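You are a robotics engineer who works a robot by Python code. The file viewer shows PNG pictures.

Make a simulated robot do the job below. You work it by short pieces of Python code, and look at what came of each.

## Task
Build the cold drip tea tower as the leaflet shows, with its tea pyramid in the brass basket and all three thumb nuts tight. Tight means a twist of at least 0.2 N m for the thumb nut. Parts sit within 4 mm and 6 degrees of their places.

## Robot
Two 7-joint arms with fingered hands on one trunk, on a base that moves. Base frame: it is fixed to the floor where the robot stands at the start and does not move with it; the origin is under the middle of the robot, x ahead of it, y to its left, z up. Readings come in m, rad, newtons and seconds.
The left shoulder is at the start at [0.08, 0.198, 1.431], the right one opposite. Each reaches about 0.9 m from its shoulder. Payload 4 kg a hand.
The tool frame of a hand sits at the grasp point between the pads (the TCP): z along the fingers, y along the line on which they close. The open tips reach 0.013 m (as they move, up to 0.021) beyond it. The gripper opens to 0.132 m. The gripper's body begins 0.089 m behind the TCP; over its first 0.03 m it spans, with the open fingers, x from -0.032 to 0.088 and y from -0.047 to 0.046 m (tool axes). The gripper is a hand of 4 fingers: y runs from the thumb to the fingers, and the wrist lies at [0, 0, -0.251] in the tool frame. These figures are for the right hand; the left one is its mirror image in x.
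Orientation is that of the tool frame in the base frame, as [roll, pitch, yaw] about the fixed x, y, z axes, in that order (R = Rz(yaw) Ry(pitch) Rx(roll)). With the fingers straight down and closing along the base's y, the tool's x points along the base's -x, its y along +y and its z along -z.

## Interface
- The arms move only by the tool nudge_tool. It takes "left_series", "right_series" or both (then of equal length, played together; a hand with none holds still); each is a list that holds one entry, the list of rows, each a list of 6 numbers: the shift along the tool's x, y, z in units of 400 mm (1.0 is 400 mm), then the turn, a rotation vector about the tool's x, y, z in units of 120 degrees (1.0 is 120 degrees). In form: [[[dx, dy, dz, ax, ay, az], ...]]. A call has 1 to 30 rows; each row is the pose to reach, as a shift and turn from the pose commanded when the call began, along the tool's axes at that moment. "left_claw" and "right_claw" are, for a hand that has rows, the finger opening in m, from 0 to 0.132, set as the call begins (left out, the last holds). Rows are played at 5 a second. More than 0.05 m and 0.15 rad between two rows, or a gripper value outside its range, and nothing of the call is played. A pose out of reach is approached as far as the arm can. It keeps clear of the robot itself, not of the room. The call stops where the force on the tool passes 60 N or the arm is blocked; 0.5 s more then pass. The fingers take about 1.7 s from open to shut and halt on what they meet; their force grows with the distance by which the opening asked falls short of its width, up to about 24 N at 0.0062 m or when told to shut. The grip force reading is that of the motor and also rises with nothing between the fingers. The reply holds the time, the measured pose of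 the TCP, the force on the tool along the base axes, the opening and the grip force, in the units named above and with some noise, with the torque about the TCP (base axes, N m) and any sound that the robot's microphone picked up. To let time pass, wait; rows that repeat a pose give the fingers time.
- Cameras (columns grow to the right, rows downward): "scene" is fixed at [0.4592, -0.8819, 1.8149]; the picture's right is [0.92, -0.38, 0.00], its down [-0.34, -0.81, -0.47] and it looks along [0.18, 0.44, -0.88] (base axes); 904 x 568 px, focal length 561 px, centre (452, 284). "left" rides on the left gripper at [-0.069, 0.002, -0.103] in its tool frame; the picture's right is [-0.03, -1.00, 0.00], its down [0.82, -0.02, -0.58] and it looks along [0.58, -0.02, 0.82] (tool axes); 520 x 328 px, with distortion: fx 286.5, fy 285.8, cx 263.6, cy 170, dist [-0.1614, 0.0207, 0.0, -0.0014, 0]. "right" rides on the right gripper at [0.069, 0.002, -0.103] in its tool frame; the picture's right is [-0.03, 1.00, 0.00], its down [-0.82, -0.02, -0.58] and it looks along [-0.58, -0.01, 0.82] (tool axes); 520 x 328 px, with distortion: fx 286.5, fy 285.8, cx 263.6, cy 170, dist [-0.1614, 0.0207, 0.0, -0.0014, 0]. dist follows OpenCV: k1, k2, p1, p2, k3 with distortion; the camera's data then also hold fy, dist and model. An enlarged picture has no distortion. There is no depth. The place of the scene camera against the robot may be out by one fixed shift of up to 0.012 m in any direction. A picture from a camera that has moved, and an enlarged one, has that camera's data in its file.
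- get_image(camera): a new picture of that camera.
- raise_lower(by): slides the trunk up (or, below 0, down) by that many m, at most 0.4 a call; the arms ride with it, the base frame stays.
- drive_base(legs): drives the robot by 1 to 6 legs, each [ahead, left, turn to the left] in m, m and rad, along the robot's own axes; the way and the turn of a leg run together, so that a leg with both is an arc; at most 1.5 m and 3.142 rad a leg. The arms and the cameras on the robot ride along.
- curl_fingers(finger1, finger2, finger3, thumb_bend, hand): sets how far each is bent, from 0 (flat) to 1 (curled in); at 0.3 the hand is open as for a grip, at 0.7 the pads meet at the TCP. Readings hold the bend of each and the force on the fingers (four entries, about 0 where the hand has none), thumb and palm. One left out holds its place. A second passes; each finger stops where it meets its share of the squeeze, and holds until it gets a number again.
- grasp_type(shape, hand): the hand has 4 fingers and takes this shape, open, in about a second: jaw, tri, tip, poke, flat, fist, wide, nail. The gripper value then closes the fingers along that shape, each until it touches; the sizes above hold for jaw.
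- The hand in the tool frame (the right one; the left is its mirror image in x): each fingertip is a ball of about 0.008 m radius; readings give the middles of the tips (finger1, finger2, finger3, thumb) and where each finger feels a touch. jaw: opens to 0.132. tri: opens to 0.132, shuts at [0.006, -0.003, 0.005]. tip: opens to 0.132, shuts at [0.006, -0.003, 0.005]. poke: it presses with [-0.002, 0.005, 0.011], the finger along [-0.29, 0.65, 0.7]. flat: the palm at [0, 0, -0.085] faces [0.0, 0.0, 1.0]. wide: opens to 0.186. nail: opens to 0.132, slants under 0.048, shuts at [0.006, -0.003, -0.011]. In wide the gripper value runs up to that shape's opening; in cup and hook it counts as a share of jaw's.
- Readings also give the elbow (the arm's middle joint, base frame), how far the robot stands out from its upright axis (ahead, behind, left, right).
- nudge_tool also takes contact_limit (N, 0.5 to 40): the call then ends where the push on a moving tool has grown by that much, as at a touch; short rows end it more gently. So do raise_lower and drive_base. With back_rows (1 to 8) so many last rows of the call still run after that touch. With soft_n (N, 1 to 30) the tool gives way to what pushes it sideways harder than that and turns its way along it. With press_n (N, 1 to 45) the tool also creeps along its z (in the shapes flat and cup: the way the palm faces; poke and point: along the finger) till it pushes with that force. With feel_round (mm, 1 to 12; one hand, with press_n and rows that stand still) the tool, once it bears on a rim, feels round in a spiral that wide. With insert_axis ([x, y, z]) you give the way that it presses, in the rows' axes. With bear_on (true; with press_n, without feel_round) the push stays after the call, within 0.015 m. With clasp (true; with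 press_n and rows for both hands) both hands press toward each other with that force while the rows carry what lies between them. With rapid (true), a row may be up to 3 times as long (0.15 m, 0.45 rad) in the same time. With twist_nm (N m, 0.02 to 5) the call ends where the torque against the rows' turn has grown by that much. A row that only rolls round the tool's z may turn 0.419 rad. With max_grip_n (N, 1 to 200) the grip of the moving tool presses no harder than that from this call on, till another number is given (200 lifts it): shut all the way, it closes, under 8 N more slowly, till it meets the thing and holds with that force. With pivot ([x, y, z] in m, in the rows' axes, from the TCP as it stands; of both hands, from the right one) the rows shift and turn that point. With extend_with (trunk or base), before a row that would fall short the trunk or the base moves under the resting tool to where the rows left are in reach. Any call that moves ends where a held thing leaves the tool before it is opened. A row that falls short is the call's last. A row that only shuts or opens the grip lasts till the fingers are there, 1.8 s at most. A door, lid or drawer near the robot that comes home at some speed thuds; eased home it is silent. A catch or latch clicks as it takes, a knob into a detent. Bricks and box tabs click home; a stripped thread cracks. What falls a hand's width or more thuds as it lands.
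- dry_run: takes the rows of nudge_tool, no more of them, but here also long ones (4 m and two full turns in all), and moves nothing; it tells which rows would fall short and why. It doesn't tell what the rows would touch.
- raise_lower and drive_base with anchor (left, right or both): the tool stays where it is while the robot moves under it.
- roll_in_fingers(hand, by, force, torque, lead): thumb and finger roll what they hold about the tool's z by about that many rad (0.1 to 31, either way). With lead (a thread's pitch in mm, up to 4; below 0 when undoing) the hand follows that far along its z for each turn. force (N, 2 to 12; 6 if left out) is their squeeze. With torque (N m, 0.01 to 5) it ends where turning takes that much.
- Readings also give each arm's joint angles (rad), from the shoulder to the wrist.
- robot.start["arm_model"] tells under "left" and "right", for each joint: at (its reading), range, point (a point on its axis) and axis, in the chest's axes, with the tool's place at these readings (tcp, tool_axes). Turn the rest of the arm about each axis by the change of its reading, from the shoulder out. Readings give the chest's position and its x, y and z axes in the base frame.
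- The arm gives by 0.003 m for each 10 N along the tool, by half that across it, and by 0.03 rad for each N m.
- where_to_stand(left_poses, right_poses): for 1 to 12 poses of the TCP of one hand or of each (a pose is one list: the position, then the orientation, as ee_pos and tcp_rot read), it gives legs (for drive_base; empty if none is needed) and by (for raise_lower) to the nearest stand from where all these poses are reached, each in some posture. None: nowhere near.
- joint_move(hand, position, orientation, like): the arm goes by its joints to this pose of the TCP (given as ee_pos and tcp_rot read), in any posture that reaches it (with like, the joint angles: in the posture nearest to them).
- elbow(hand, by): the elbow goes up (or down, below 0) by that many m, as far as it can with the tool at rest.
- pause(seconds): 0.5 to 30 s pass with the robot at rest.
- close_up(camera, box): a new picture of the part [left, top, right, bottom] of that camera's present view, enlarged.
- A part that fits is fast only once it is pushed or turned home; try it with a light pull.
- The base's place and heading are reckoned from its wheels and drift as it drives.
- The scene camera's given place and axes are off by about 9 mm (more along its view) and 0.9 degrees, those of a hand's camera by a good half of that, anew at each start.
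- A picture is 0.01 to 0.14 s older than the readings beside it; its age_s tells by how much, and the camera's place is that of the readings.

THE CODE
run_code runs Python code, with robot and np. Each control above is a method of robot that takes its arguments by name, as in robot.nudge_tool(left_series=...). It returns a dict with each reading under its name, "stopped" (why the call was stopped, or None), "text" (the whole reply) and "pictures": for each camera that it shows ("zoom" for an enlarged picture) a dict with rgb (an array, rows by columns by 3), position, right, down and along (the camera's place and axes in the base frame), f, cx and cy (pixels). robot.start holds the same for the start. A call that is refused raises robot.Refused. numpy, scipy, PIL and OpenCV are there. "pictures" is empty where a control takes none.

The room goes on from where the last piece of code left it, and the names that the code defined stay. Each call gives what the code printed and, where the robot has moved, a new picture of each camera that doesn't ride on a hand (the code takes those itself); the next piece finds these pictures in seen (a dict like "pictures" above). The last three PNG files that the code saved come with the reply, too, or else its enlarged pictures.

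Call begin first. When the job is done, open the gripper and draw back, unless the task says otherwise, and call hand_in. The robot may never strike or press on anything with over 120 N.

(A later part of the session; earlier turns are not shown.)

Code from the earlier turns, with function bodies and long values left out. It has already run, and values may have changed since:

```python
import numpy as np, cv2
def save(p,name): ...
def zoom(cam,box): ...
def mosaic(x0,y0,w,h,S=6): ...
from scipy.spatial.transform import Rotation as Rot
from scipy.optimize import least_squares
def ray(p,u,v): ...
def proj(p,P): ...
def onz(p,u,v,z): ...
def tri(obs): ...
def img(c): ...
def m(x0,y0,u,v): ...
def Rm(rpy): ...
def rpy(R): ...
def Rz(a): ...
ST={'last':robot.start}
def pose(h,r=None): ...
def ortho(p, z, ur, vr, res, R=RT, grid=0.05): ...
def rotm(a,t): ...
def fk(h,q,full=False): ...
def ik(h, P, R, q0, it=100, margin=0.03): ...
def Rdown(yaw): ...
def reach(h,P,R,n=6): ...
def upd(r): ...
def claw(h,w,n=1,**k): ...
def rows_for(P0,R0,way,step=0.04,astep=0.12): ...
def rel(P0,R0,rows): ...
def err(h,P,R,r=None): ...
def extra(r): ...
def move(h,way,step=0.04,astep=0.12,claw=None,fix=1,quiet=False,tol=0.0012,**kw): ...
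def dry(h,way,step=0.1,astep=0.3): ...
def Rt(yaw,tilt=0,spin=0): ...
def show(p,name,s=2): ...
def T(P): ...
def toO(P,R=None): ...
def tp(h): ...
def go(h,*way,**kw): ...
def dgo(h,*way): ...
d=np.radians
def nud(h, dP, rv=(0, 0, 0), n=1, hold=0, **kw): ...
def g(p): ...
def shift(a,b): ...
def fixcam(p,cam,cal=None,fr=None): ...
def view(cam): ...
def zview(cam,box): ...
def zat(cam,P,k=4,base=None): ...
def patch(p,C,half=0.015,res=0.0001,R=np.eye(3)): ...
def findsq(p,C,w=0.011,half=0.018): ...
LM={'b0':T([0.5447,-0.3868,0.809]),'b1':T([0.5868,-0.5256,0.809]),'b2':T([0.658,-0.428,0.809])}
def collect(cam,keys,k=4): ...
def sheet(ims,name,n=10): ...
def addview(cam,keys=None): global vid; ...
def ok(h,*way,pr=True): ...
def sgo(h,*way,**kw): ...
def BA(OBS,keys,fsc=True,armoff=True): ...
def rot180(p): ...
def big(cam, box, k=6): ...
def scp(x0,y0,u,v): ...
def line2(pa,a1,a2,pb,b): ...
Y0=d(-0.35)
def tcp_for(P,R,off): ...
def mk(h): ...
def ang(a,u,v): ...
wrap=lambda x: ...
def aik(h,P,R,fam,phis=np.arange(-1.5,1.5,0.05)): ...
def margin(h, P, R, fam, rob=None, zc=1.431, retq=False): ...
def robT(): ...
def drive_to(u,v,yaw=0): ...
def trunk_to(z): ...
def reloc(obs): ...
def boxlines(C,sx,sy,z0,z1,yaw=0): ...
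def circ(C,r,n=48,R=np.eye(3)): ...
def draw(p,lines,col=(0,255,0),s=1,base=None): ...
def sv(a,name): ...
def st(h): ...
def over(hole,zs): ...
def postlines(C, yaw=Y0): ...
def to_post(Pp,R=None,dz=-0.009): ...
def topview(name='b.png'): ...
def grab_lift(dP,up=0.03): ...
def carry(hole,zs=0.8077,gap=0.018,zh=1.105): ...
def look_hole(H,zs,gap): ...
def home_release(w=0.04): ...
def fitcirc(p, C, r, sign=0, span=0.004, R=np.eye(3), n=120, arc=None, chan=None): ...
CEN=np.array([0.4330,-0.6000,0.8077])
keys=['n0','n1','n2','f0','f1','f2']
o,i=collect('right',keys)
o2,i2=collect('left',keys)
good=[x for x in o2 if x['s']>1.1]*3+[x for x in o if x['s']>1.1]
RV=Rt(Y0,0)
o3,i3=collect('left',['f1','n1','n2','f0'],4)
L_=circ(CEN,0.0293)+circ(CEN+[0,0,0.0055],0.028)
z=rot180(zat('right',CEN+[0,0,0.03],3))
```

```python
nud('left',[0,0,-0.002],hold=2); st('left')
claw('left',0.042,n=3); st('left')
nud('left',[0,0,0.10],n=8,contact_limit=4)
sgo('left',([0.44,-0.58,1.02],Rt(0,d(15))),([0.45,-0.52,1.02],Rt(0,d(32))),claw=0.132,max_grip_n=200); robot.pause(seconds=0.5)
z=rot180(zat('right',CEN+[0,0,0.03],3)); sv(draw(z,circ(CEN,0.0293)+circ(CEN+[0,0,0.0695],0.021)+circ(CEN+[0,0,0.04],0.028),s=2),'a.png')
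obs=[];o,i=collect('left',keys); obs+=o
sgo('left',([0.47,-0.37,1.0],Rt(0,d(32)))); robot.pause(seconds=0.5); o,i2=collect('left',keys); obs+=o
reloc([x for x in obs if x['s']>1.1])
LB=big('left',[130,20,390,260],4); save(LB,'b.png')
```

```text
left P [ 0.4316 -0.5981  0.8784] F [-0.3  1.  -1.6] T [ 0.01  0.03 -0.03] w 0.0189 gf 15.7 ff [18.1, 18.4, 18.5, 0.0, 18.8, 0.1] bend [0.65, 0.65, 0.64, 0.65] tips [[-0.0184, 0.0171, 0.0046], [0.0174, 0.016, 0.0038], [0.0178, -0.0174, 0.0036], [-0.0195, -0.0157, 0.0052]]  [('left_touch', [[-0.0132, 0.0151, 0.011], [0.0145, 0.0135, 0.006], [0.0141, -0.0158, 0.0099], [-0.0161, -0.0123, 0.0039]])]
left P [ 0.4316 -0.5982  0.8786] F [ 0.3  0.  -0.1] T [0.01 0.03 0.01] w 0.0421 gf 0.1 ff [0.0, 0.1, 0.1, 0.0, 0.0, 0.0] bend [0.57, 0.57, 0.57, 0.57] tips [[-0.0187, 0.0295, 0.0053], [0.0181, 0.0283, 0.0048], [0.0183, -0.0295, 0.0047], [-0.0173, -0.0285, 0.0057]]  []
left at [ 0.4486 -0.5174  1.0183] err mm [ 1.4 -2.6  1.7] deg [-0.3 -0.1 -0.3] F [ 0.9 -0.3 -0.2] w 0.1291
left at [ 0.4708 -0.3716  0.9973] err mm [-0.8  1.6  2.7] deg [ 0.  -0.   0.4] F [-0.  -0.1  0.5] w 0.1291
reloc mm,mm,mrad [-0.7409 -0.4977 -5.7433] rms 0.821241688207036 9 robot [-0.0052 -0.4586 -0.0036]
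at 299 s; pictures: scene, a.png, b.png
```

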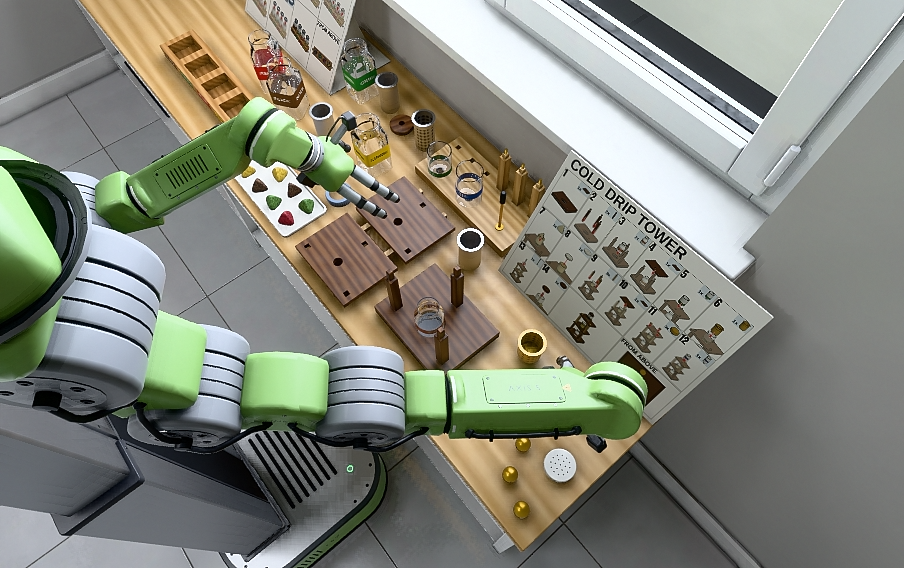

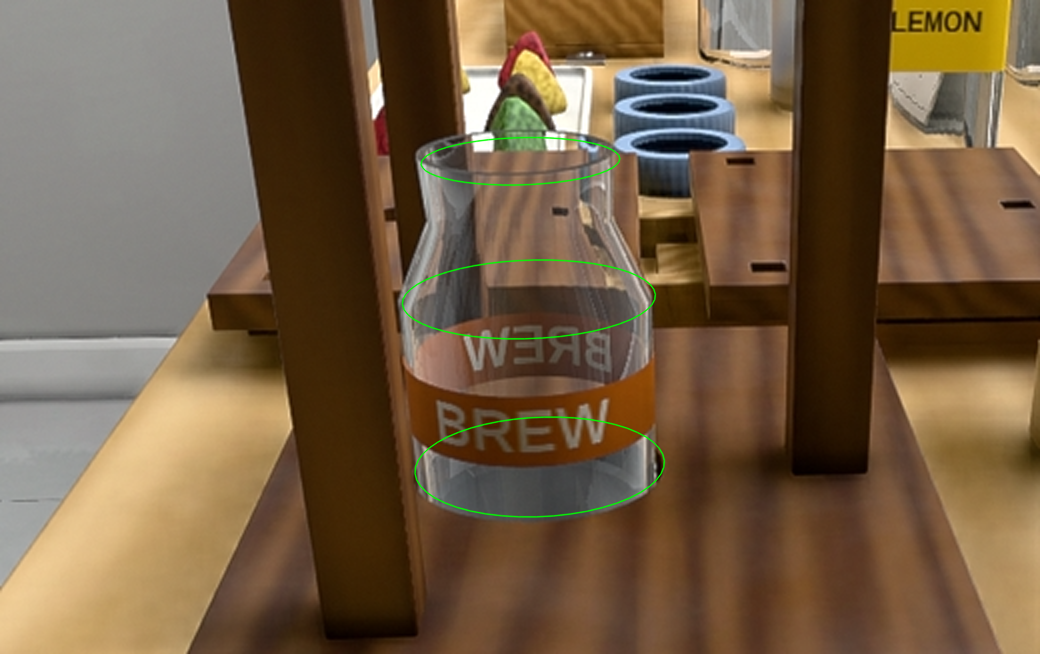

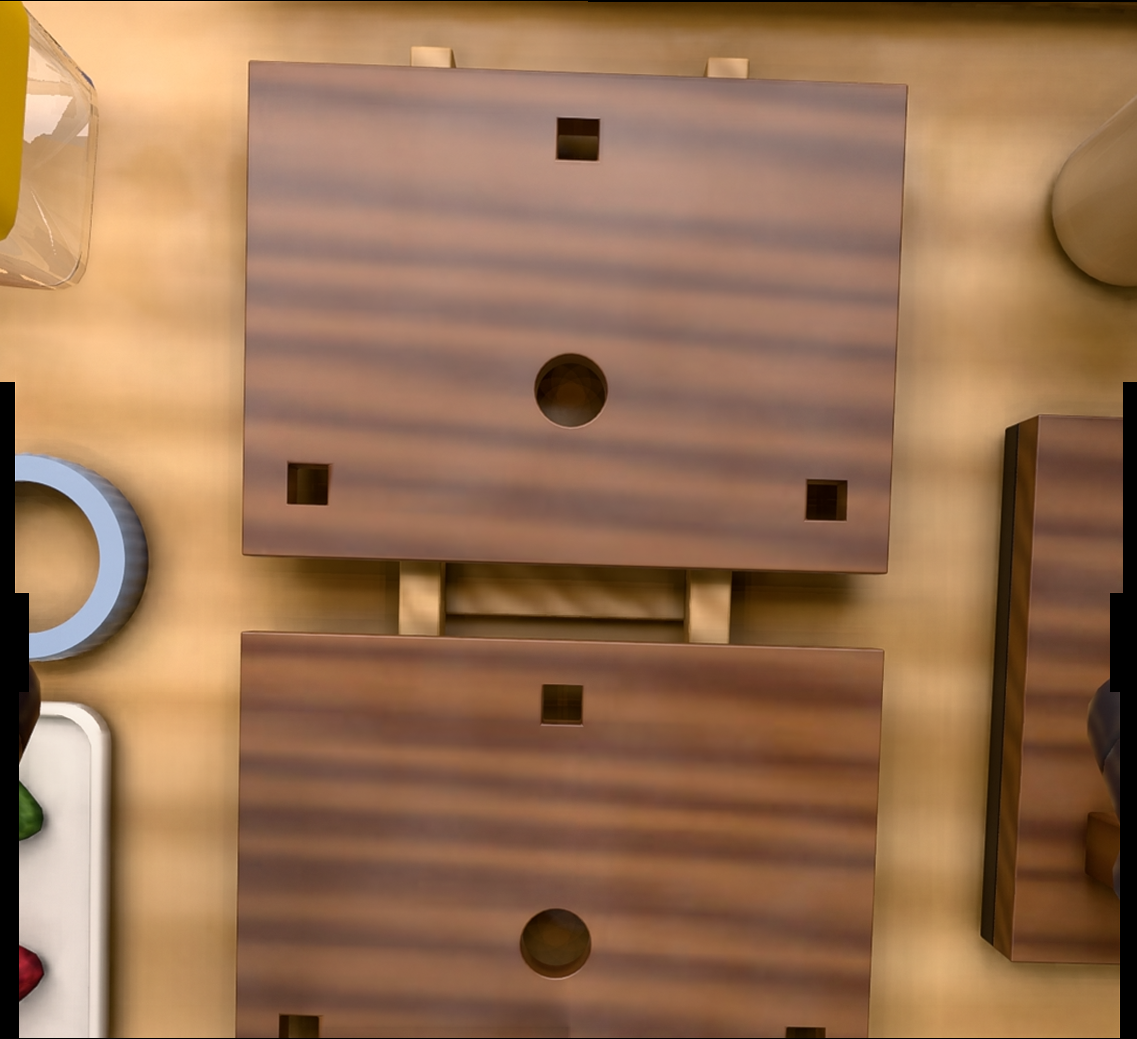

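```python
for k,(u,v) in {'fBL':(249,61),'fBR':(908,85),'fFL':(243,554),'fFR':(887,573),'nBL':(241,631),'nBR':(884,649),'railL':(444,600),'railR':(688,600),'f0':(308,484),'f1':(826,500),'f2':(578,139),'n2':(562,704)}.items(): print(k,onz(LB,u,v,0.8077))
print(fitcirc(LB,onz(LB,571,390,0.8077),0.01,1,0.002,chan=0),fitcirc(LB,onz(LB,555,943,0.8077),0.01,1,0.002,chan=0))
z=rot180(big('right',[190,230,350,300],6)); save(z,'a.png'); RB=z
r=upd(robot.grasp_type(shape='wide',hand='left')); st('left')
for w in [0.16,0.146,0.136,0.125]:
    claw('left',w,n=2); print(w,ST['last']['left_grip_width'],ST['last']['left_fingertips'])
claw('left',0.142,n=2); show(view('left'),'b.png')
print(ST['last']['left_joint angles'])
```

```text
fBL [ 0.6148 -0.2815  0.8077]
fBR [ 0.6143 -0.4613  0.8077]
fFL [ 0.4814 -0.2812  0.8077]
fFR [ 0.4808 -0.4607  0.8077]
nBL [ 0.4601 -0.2809  0.8077]
nBR [ 0.4595 -0.4606  0.8077]
railL [ 0.4701 -0.3371  0.8077]
railR [ 0.4718 -0.4051  0.8077]
f0 [ 0.5012 -0.2989  0.8077]
f1 [ 0.5006 -0.4428  0.8077]
f2 [ 0.5969 -0.3712  0.8077]
n2 [ 0.4418 -0.3706  0.8077]
(array([ 0.529 , -0.3708,  0.8077]), np.float64(0.010003614350970916), np.float64(0.95)) (array([ 0.3739, -0.3703,  0.8077]), np.float64(0.009943568551675962), np.float64(0.975))
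left P [ 0.4716 -0.3713  0.9976] F [-0.1  1.1 -0.1] T [-0.03 -0.01 -0.01] w 0.1847 gf 0.1 ff [0.0, 0.0, 0.1, 0.0, 0.0, 0.0] bend [0.04, 0.03, 0.03, 0.0] tips [[-0.018, 0.101, -0.012], [0.0181, 0.1016, -0.012], [0.018, -0.102, -0.0117], [-0.0178, -0.1013, -0.0139]]  []
0.16 0.1608 [[-0.0188, 0.0872, -0.0032], [0.0184, 0.0865, -0.003], [0.0182, -0.0867, -0.0029], [-0.019, -0.0883, -0.0038]]
0.146 0.1456 [[-0.0175, 0.0813, 0.0012], [0.0181, 0.0797, 0.0011], [0.0176, -0.0796, 0.0007], [-0.0179, -0.0796, 0.0019]]
0.136 0.134 [[-0.0184, 0.0751, 0.0041], [0.0177, 0.0762, 0.0043], [0.0181, -0.0761, 0.003], [-0.0177, -0.0759, 0.0036]]
0.125 0.1238 [[-0.0181, 0.0644, 0.0084], [0.0184, 0.0648, 0.0075], [0.0181, -0.0643, 0.0076], [-0.0173, -0.0665, 0.0076]]
[-0.394, -0.59, 0.833, 1.686, 2.419, 1.688, -1.705]
at 305 s; pictures: scene, a.png, b.png
```

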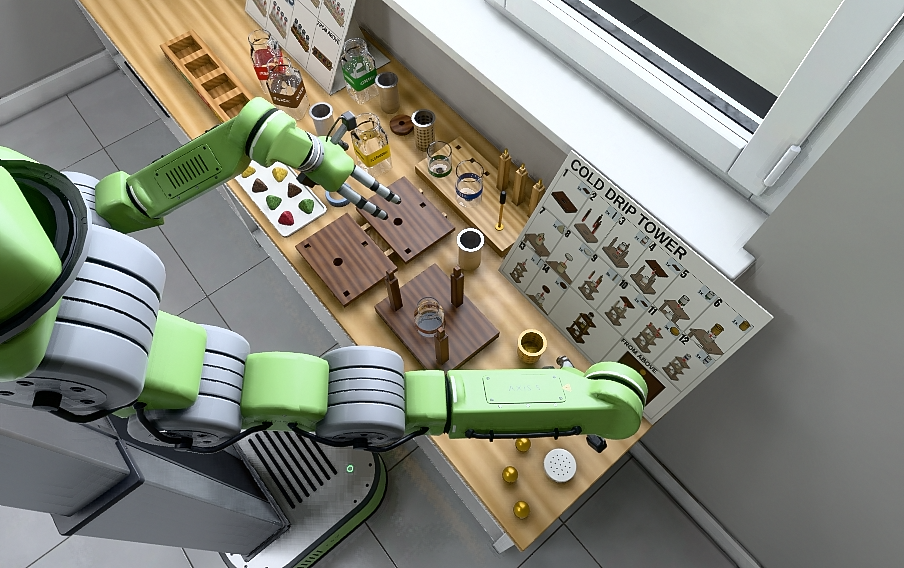

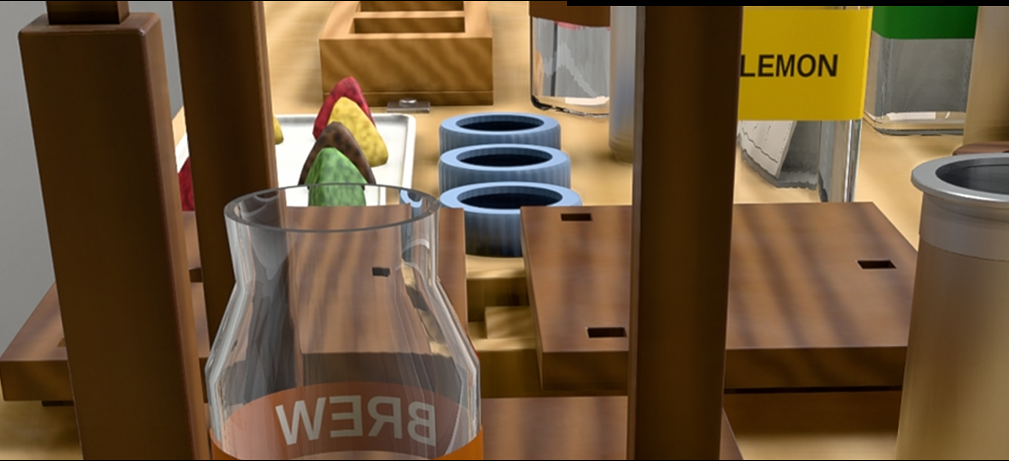

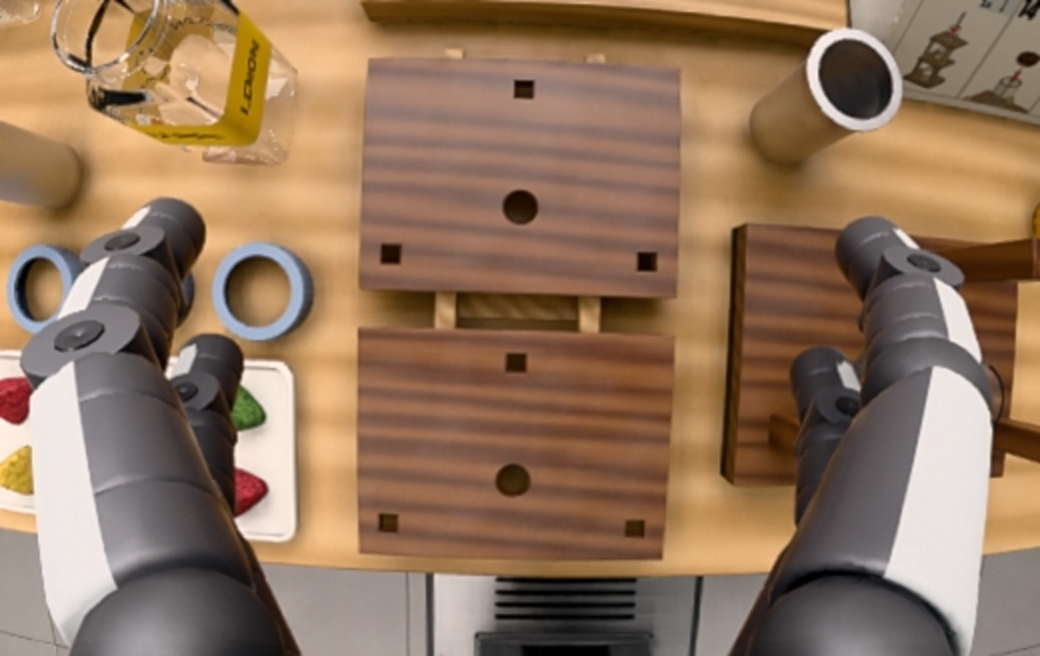

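```python
RW=Rt(d(90)+Y0,0)
PC=np.array([0.3928,-0.3704,0.8077])
for P in [[0.393,-0.37,0.805],[0.393,-0.37,1.0],[0.452,-0.6,1.0],[0.452,-0.6,0.93],[0.452,-0.6,1.09]]: print(P,[round(margin('left',P,RW,1,zc=zc),2) for zc in (1.43,1.38,1.33)])
r=sgo('left',([0.43,-0.37,0.95],Rt(d(30),d(10))),([PC[0],PC[1],0.90],RW),[PC[0],PC[1],0.83]); robot.pause(seconds=0.5); st('left')
def plate(C,yaw=Y0):
    Rr=Rz(yaw); z=C[2]
    L=boxlines(C,0.134,0.18,z,z,yaw)
    for o in [(-0.047,0.072),(-0.047,-0.072),(0.049,0)]: L+=boxlines(C+Rr@[o[0],o[1],0],0.011,0.011,z,z,yaw)
    return L+circ(C+Rr@[-0.019,0,0],0.01)
z=zview('left',[0,0,520,328]); sv(draw(z,plate(PC),s=2),'a.png')
save(zat('scene',PC,5),'b.png')
```

```text
[0.393, -0.37, 0.805] [np.float64(0.31), np.float64(0.46), np.float64(0.56)]
[0.393, -0.37, 1.0] [np.float64(0.37), np.float64(0.14), -9]
[0.452, -0.6, 1.0] [np.float64(0.56), np.float64(0.47), np.float64(0.37)]
[0.452, -0.6, 0.93] [np.float64(0.46), np.float64(0.56), np.float64(0.56)]
[0.452, -0.6, 1.09] [np.float64(0.38), np.float64(0.26), np.float64(0.12)]
left at [ 0.3923 -0.3707  0.8296] err mm [0.5 0.3 0.4] deg [0.  0.1 0.2] F [ 0.4  0.3 -1.3] w 0.1393
left P [ 0.3923 -0.3707  0.8296] F [ 0.4  0.3 -1.3] T [-0.03  0.02  0.01] w 0.1393 gf 0.0 ff [0.1, 0.0, 0.1, 0.0, 0.1, 0.1] bend [0.26, 0.26, 0.26, 0.21] tips [[-0.0179, 0.0788, 0.002], [0.0182, 0.0789, 0.003], [0.0179, -0.0791, 0.0027], [-0.0181, -0.0789, 0.0021]]  []
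at 310 s; pictures: scene, a.png, b.png
```

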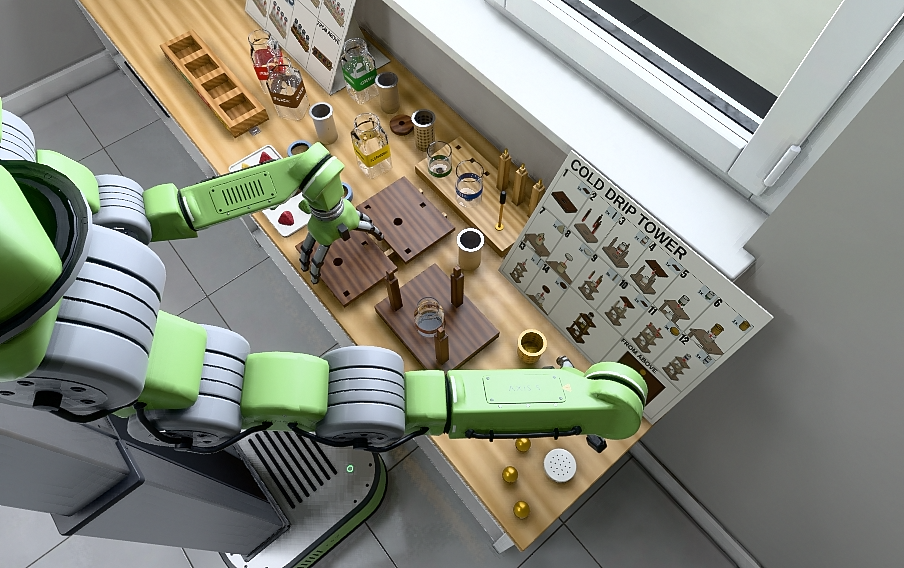

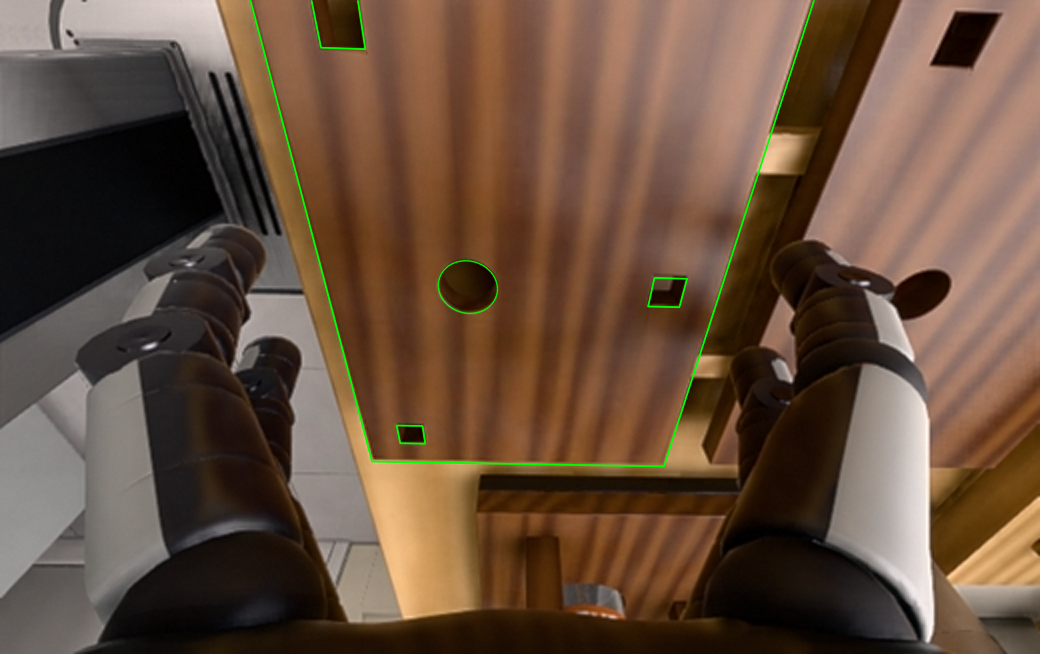

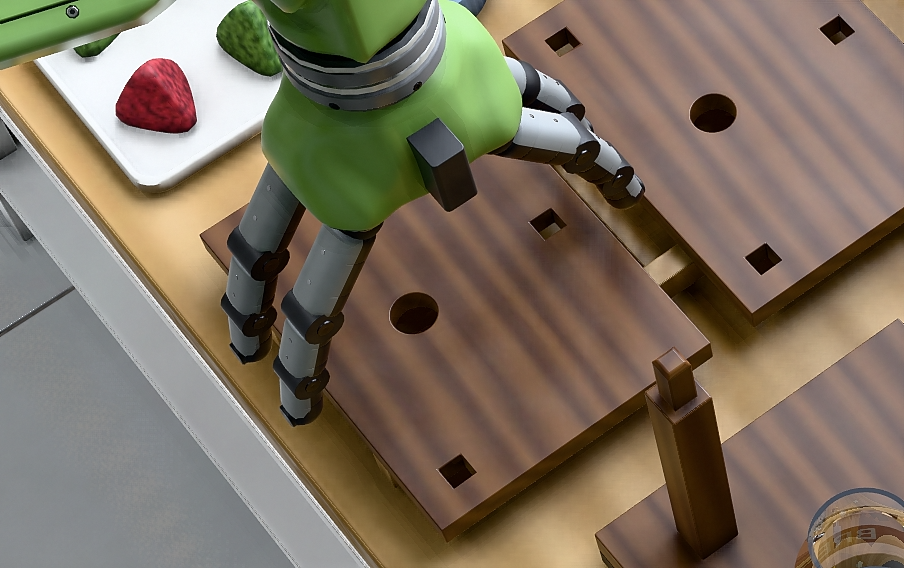

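```python
r=go('left',[PC[0]-0.0010,PC[1],0.818]); 
r=go('left',[PC[0]-0.0010,PC[1],0.8048],contact_limit=3,step=0.004); st('left')
save(zat('scene',PC,5),'b.png')
if not r['stopped']:
    claw('left',0.10,n=4); st('left'); upd(robot.pause(seconds=0.6)); st('left')
z=zview('left',[0,0,520,328]); sv(draw(z,plate(PC),s=2),'a.png')
```

```text
left at [ 0.3922 -0.3686  0.8182] err mm [-0.4 -1.8 -0.2] deg [0. 0. 0.] F [-0.2 -0.   0.1] w 0.1393
left at [ 0.3912 -0.3708  0.8054] err mm [ 0.6  0.4 -0.6] deg [-0.1 -0.1 -0. ] F [-0.6  0.3  1.5] w 0.1393
left P [ 0.3912 -0.3708  0.8054] F [-0.6  0.3  1.5] T [-0.03 -0.01  0.04] w 0.1393 gf 0.0 ff [0.1, 0.0, 0.0, 0.0, 0.0, 0.1] bend [0.26, 0.26, 0.26, 0.21] tips [[-0.0179, 0.0788, 0.002], [0.0182, 0.0789, 0.003], [0.0179, -0.0791, 0.0027], [-0.0181, -0.0789, 0.0021]]  []
left P [ 0.3914 -0.3709  0.8056] F [ 1.  -0.5  1.5] T [ 0.07 -0.05  0.03] w 0.1265 gf 24.0 ff [22.1, 25.4, 25.2, 0.0, 22.4, 0.0] bend [0.31, 0.32, 0.31, 0.32] tips [[-0.0181, 0.0724, 0.0054], [0.0175, 0.0711, 0.005], [0.0176, -0.0716, 0.004], [-0.0181, -0.0728, 0.0052]]  [('left_touch', [[-0.0189, 0.0664, -0.0013], [0.0185, 0.0657, 0.0003], [0.0185, -0.0682, -0.0005], [-0.0184, -0.0663, -0.0022]])]
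left P [ 0.3914 -0.3709  0.8056] F [0.3 0.7 2.1] T [ 0.11 -0.06  0.03] w 0.1265 gf 23.9 ff [22.1, 25.4, 25.2, 0.0, 22.2, 0.0] bend [0.31, 0.32, 0.31, 0.32] tips [[-0.0181, 0.0724, 0.0054], [0.0175, 0.0711, 0.005], [0.0176, -0.0716, 0.004], [-0.0181, -0.0728, 0.0052]]  [('left_touch', [[-0.0186, 0.0671, -0.0011], [0.0169, 0.0661, -0.0007], [0.0184, -0.0675, 0.0002], [-0.0178, -0.0665, -0.0016]])]
at 315 s; pictures: scene, b.png, a.png
```

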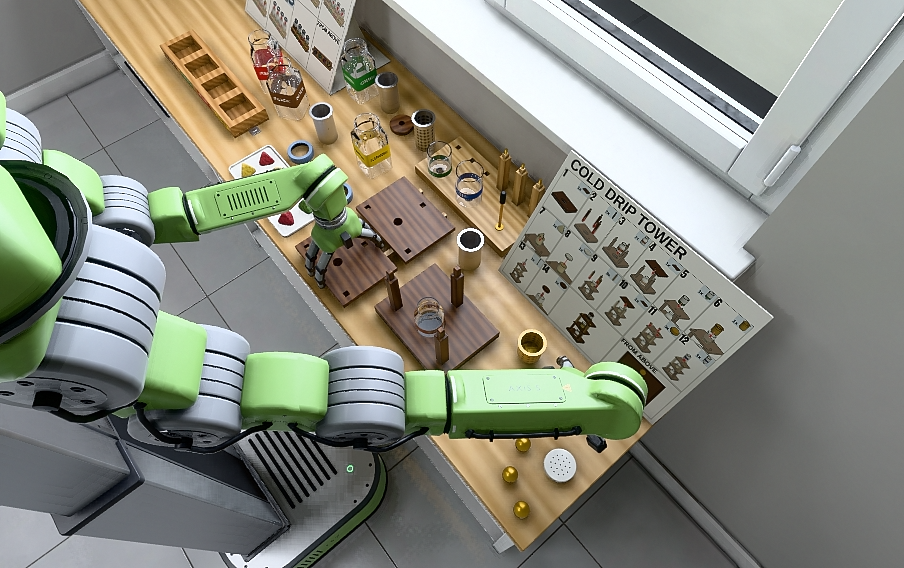

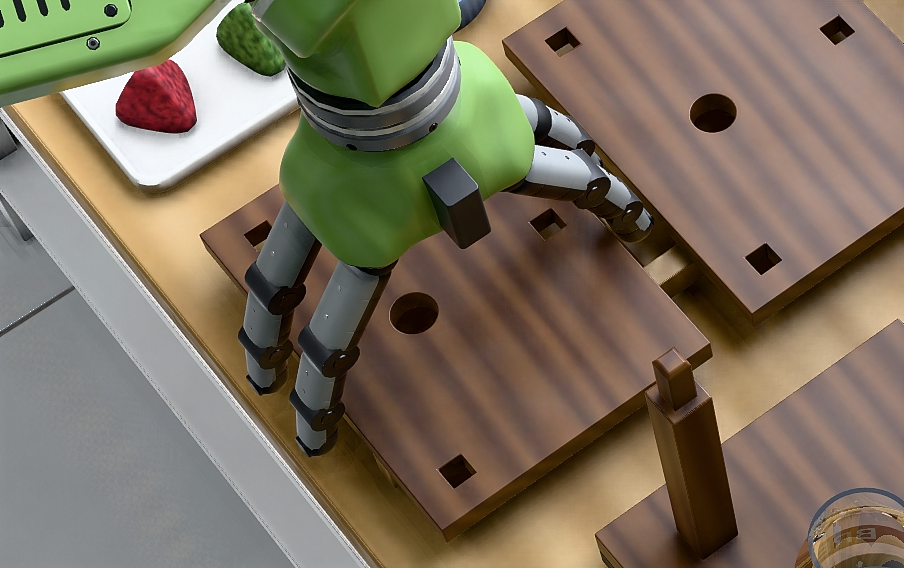

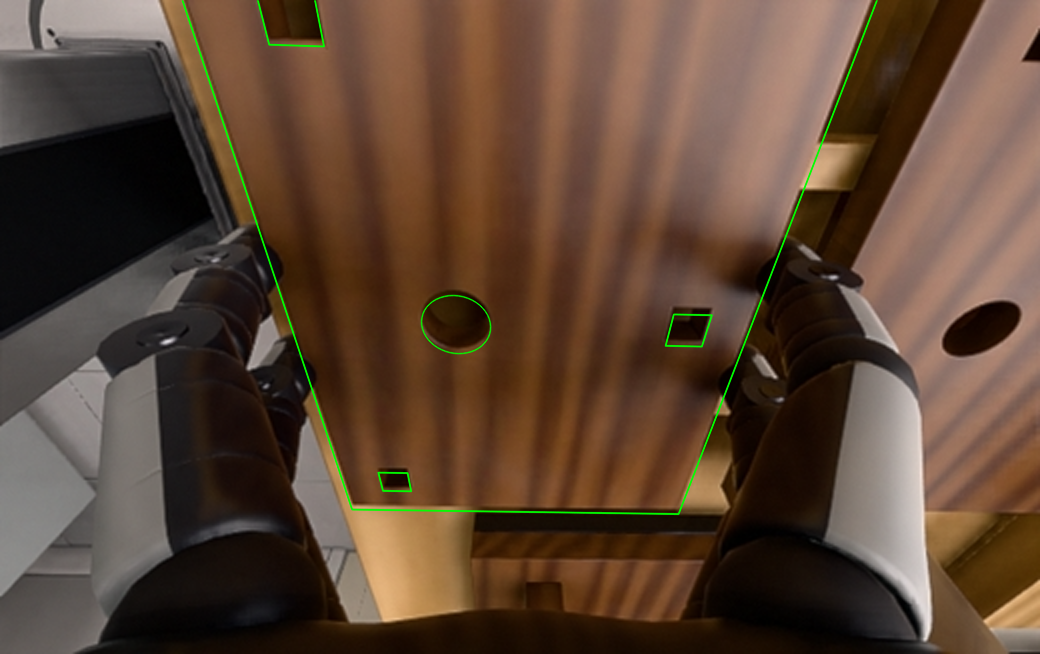

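```python
def plate_in_hand(guessC,yaw=Y0,cam='left',pr=True):
    # pose of the held shelf from the round hole, the rear hole and the far front hole (camera coordinates -> table frame)
    base=view(cam); Rr=Rz(yaw); pts=[np.array(o) for o in [(-0.047,-0.072,0),(0.049,0,0),(-0.019,0,0),(-0.047,0.072,0)]]
    ob=[];ims=[]
    for j,o in enumerate(pts):
        X=guessC+Rr@o; u,v=proj(base,X)
        if v<18: continue
        z=zat(cam,X,3.5,base)
        if j==2: Y,rr,q=fitcirc(z,X,0.01,1,0.004,chan=0)
        else: Y,s,w,im=findsq(z,X,half=0.011); ims.append(cv2.resize(im,(150,150)))
        ob.append((o,z,proj(z,Y)))
    def res(x):
        R=Rot.from_rotvec(x[3:]).as_matrix()@Rr
        return np.concatenate([proj(z,guessC+x[:3]+R@o)-uv for o,z,uv in ob]+[x[3:5]*20])
    s=least_squares(res,np.zeros(6),x_scale=0.001)
    C=guessC+s.x[:3]; R=Rot.from_rotvec(s.x[3:]).as_matrix()@Rr
    P,Rh=tp(cam)
    if pr: print('plate',C,'rot deg',np.degrees(s.x[3:]).round(2),'in hand mm',(Rh.T@(C-P)*1000).round(2),'n',len(ob),'res',np.abs(s.fun).max().round(2))
    return C,R,ims
plate_in_hand(PC)
nud('left',[0,0,0.015],n=4); st('left')
for i in range(3):
    C,R,ims=plate_in_hand(PC+[0,0,0.015]); upd(robot.pause(seconds=2))
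st('left'); sheet(ims,'a.png',4)
save(rot180(big('right',[190,230,350,300],6)),'b.png')
```

```text
plate [ 0.393  -0.3692  0.807 ] rot deg [0.16 0.57 0.02] in hand mm [-1.74 -1.55 -1.36] n 3 res 0.2
left P [ 0.3916 -0.3713  0.8197] F [-0.8  0.2 -1.4] T [-0.03  0.01 -0.03] w 0.1265 gf 23.7 ff [22.4, 25.1, 25.2, 0.1, 22.2, 0.0] bend [0.31, 0.32, 0.31, 0.32] tips [[-0.0181, 0.0724, 0.0054], [0.0175, 0.0711, 0.005], [0.0176, -0.0716, 0.004], [-0.0181, -0.0728, 0.0052]]  [('left_touch', [[-0.0174, 0.0663, -0.0012], [0.018, 0.0652, -0.0002], [0.018, -0.0681, -0.0001], [-0.0183, -0.067, -0.0012]])]
plate [ 0.3924 -0.3706  0.8228] rot deg [-0.62  0.81 -0.07] in hand mm [-0.69 -0.77 -3.11] n 3 res 0.28
plate [ 0.3924 -0.3707  0.8227] rot deg [-0.7   0.72 -0.06] in hand mm [-0.57 -0.68 -2.96] n 3 res 0.25
plate [ 0.3924 -0.3707  0.8227] rot deg [-0.69  0.73 -0.06] in hand mm [-0.57 -0.68 -2.97] n 3 res 0.26
left P [ 0.3917 -0.3712  0.8197] F [ 1.  -0.  -2.2] T [-0.01  0.04  0.01] w 0.1264 gf 24.1 ff [22.1, 25.7, 25.5, 0.1, 22.3, 0.0] bend [0.31, 0.32, 0.31, 0.32] tips [[-0.0181, 0.0724, 0.0054], [0.0175, 0.0711, 0.005], [0.0176, -0.0716, 0.004], [-0.0181, -0.0728, 0.0052]]  [('left_touch', [[-0.0179, 0.0675, -0.0012], [0.019, 0.066, 0.0001], [0.0185, -0.0682, 0.0002], [-0.0182, -0.0667, -0.0027]])]
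at 322 s; pictures: scene, a.png, b.png
```

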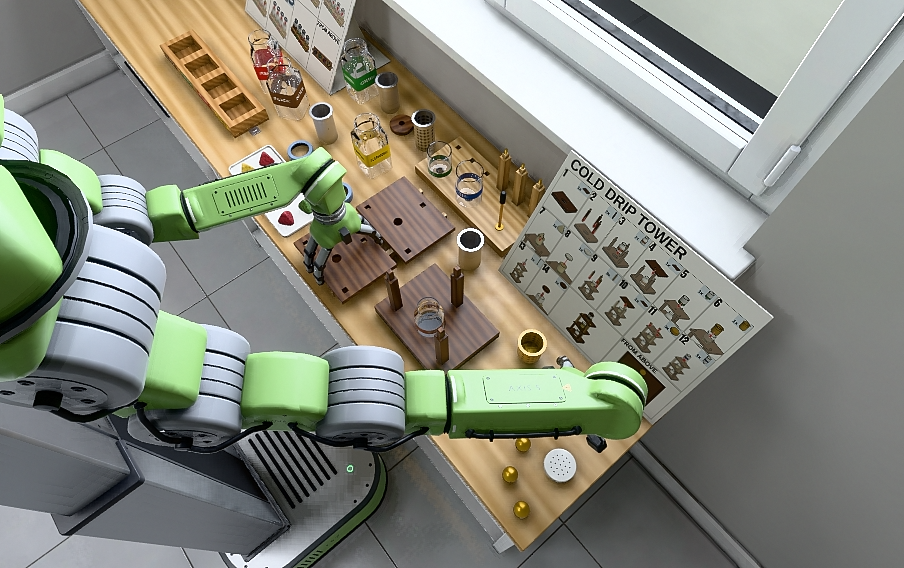

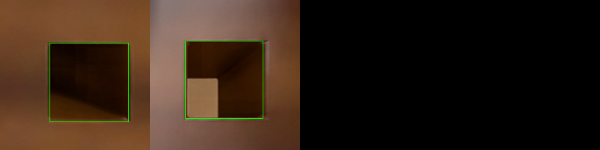

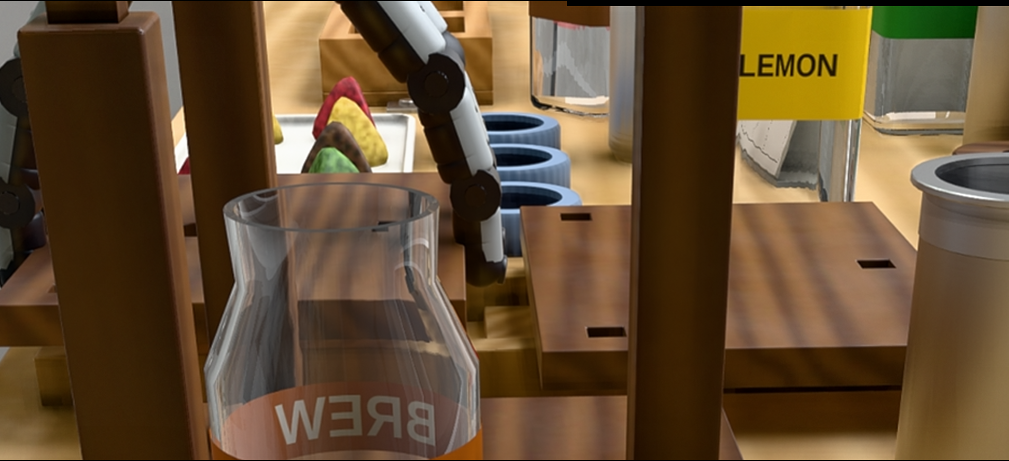

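```python
def toppatch(cam,X,half=0.012,k=6,w=(0.01,0.007)):
    z=zat(cam,X,k); o=patch(z,X,half,0.00005)
    n=o.shape[0]//2
    for ww in w:
        h=int(ww/2/0.00005); cv2.rectangle(o,(n-h,n-h),(n+h,n+h),(0,255,0),1)
    return o
HB=[LM['b0'],LM['b1'],LM['b2']]
sheet([toppatch('scene',np.array([h[0],h[1],0.947])) for h in HB],'a.png',3)
TC=np.array([0.4520,-0.6000,0.934])
HOFF=np.array([-0.0007,-0.0006,-0.003])   # TCP minus plate top centre, table axes
P=tp('left')[0]
r=sgo('left',([P[0],P[1],0.985],RW),[0.45,-0.50,0.985],(TC+HOFF)*[1,1,0]+[0,0,0.985],TC+HOFF+[0,0,0.032],step=0.02); robot.pause(seconds=0.5); st('left')
C,R,ims=plate_in_hand(TC+[0,0,0.032])
z=zat('scene',C,4); sv(draw(z,plate(C)),'b.png')
```

```text
left at [ 0.4517 -0.5988  0.964 ] err mm [-0.4 -1.8 -1. ] deg [0.1 0.1 0.2] F [-1.  -0.4 -1.5] w 0.1264
left P [ 0.4517 -0.5988  0.964 ] F [-1.  -0.4 -1.5] T [-0.03 -0.02 -0.01] w 0.1264 gf 24.1 ff [21.8, 26.6, 27.0, 0.1, 21.7, 0.0] bend [0.31, 0.32, 0.31, 0.32] tips [[-0.0181, 0.0724, 0.0054], [0.0175, 0.0711, 0.005], [0.0178, -0.0721, 0.0052], [-0.0181, -0.0716, 0.0051]]  [('left_touch', [[-0.0183, 0.0681, -0.0013], [0.0187, 0.067, -0.0002], [0.0187, -0.0669, 0.0], [-0.0183, -0.067, -0.0006]])]
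plate [ 0.4519 -0.5982  0.9654] rot deg [-0.85  0.6  -0.22] in hand mm [-0.56 -0.25 -1.41] n 3 res 0.3
at 330 s; pictures: scene, a.png, b.png
```

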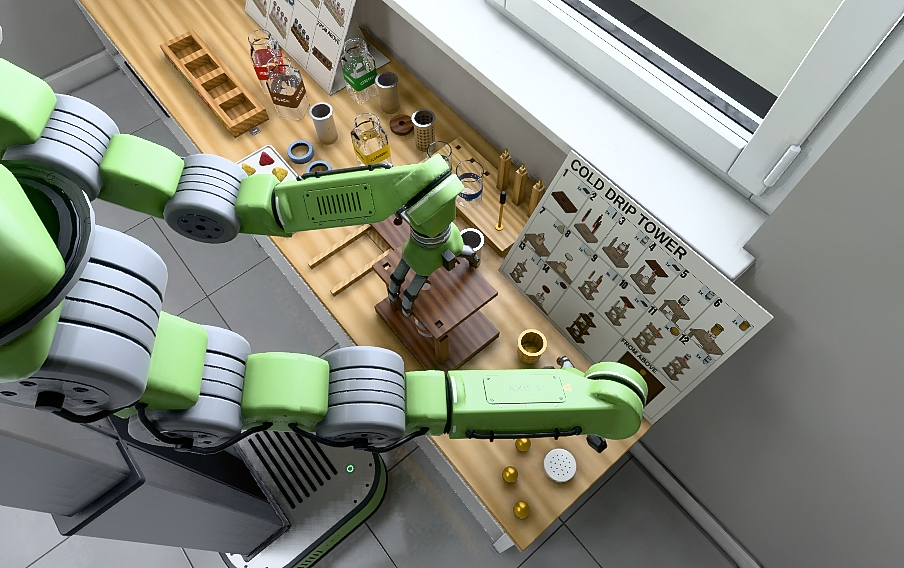

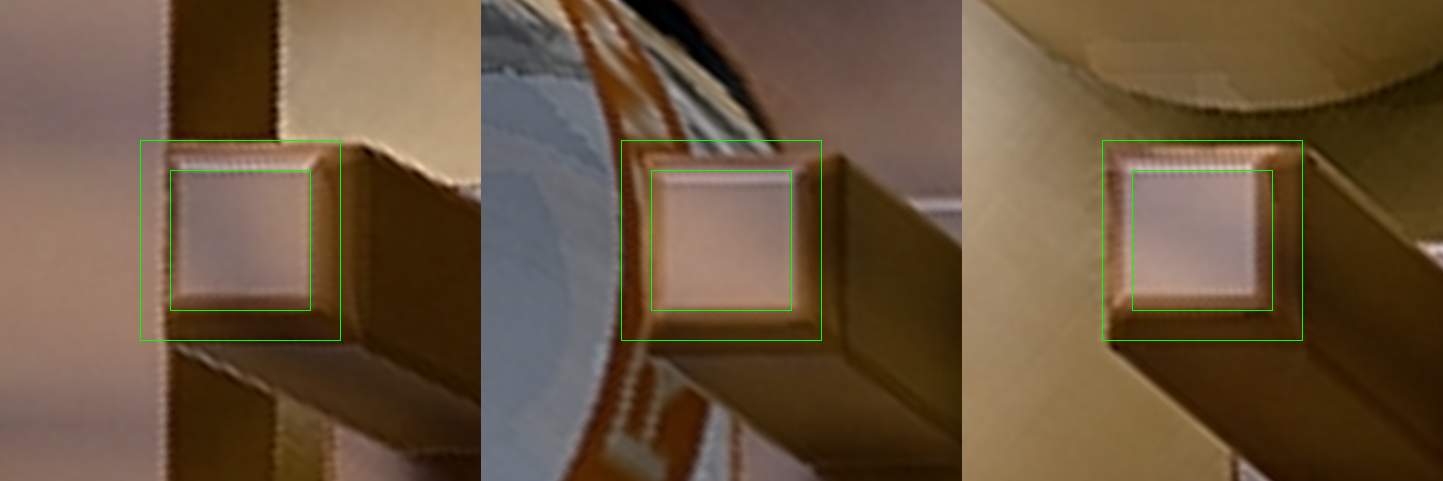

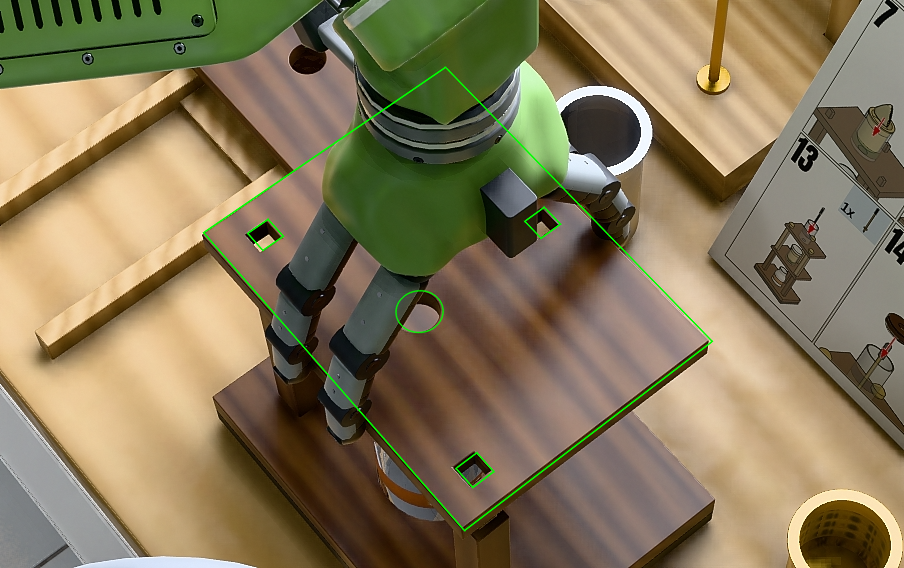

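```python
nud('left',[0.0003,-0.0018,-0.003])
sgo('right',([0.46,-0.85,0.94],Rt(d(88),d(40))),fix=0); robot.pause(seconds=0.5)
C,R,ims=plate_in_hand(TC+[0,0,0.029])
zz=C[2]
L_=boxlines(TC,0.134,0.18,zz-0.012,zz,Y0)+sum([boxlines(h,0.01,0.01,0.922,0.947,Y0) for h in HB],[])
z=rot180(big('right',[150,150,390,260],5)); sv(draw(z,L_),'a.png')
z=zat('scene',C,4); sv(draw(z,plate(np.array([TC[0],TC[1],zz]))),'b.png')
for h in HB:
    X=np.array([h[0],h[1],zz]); Y,s,w,im=findsq(zat('scene',X,6),X,half=0.011); print((Y-X)*1000,s)
```

```text
right at [ 0.4583 -0.8489  0.9425] err mm [ 1.7 -1.1 -2.5] deg [-0.1 -0.2  0.2] F [ 0.4 -0.3 -0.4] w 0.1314
plate [ 0.4511 -0.6     0.961 ] rot deg [-0.79  0.63 -0.15] in hand mm [-1.14  1.43 -0.81] n 3 res 0.28
[-0.1  0.2  0. ] 1.9782718
[0.5 1.  0. ] 1.9760759
[0.1 0.5 0. ] 1.1964703
at 332 s; pictures: scene, a.png, b.png
```

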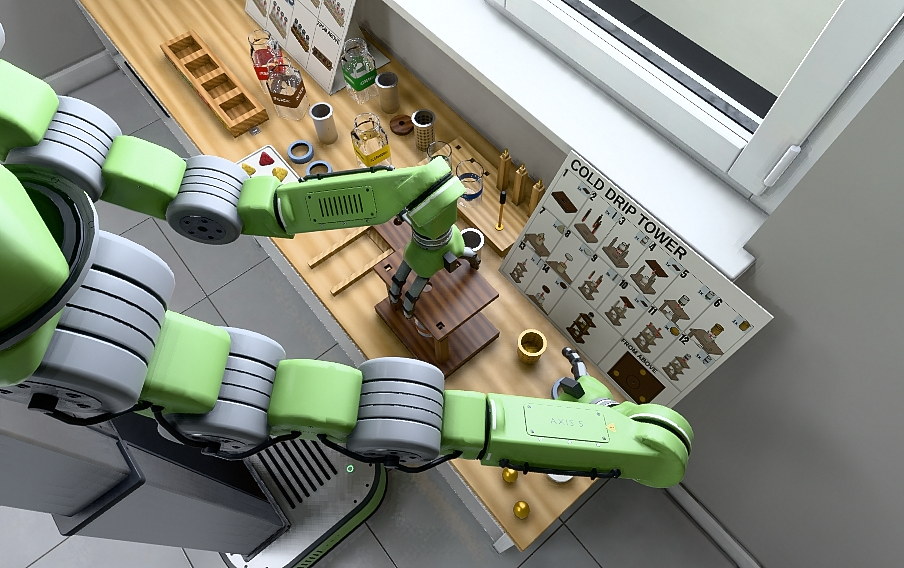

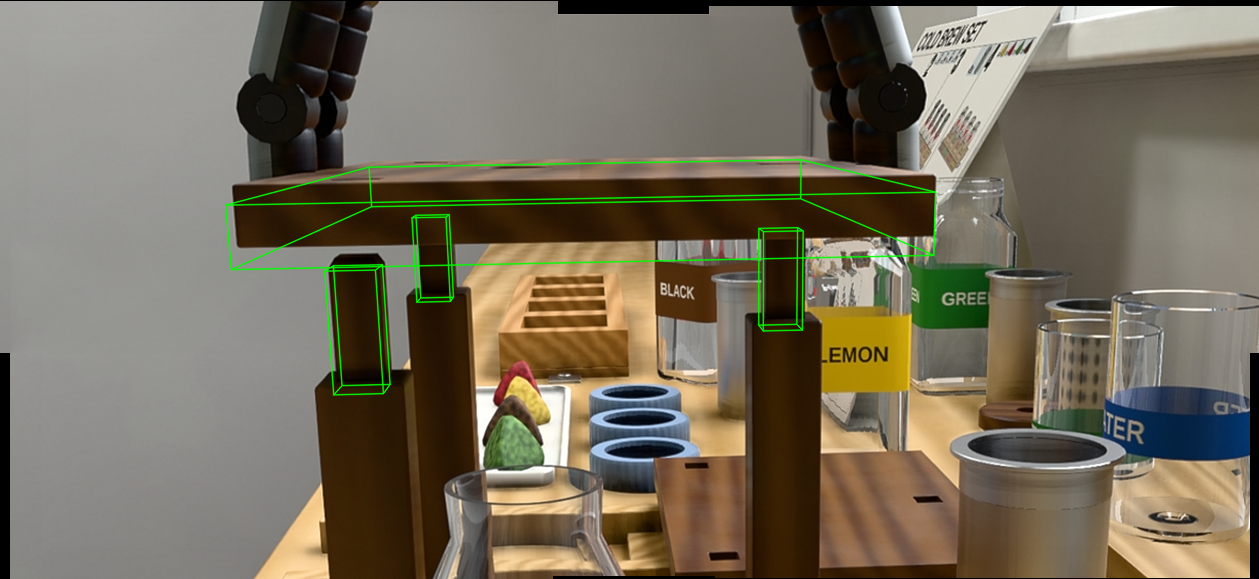

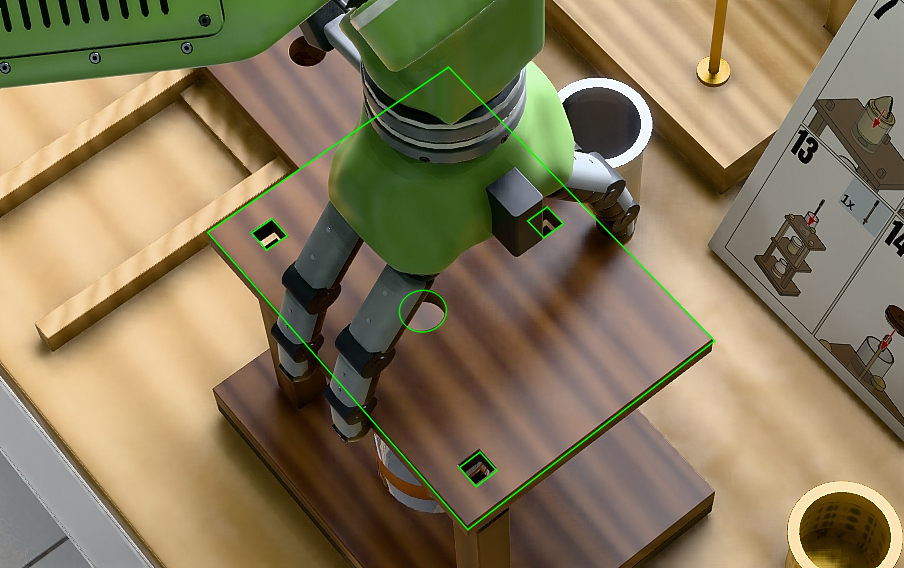

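```python
nud('left',[0,0,0],rv=[d(0.7),d(-0.4),0])
r=nud('left',[0,0,-0.031],n=16,contact_limit=5); st('left')
z=rot180(big('right',[150,130,390,240],5)); save(z,'a.png')
```

```text
! stopped in row 16 (left hand): the force on the tool changed by as much as was asked; the commanded pose now lies on the row's line, as far along as the tool got stopped in row 16 (left hand): the force on the tool changed by as much as was asked; the commanded pose now lies on the row's line, as far along as the tool got
left P [ 0.4524 -0.6015  0.9329] F [0.9 0.7 1.3] T [ 0.01  0.01 -0.01] w 0.1265 gf 24.4 ff [20.2, 26.9, 26.8, 0.1, 20.3, 0.0] bend [0.31, 0.32, 0.31, 0.32] tips [[-0.0181, 0.0724, 0.0054], [0.0183, 0.0718, 0.0055], [0.0178, -0.0721, 0.0052], [-0.0181, -0.0716, 0.0051]] stopped in row 16 (left hand): the force on the tool changed by as much as was asked; the commanded pose now lies on the row's line, as far along as the tool got [('left_touch', [[-0.0183, 0.0671, -0.0011], [0.0177, 0.0669, 0.0005], [0.0177, -0.0664, -0.0004], [-0.0178, -0.0668, -0.0009]])]
at 336 s; pictures: scene, a.png
```

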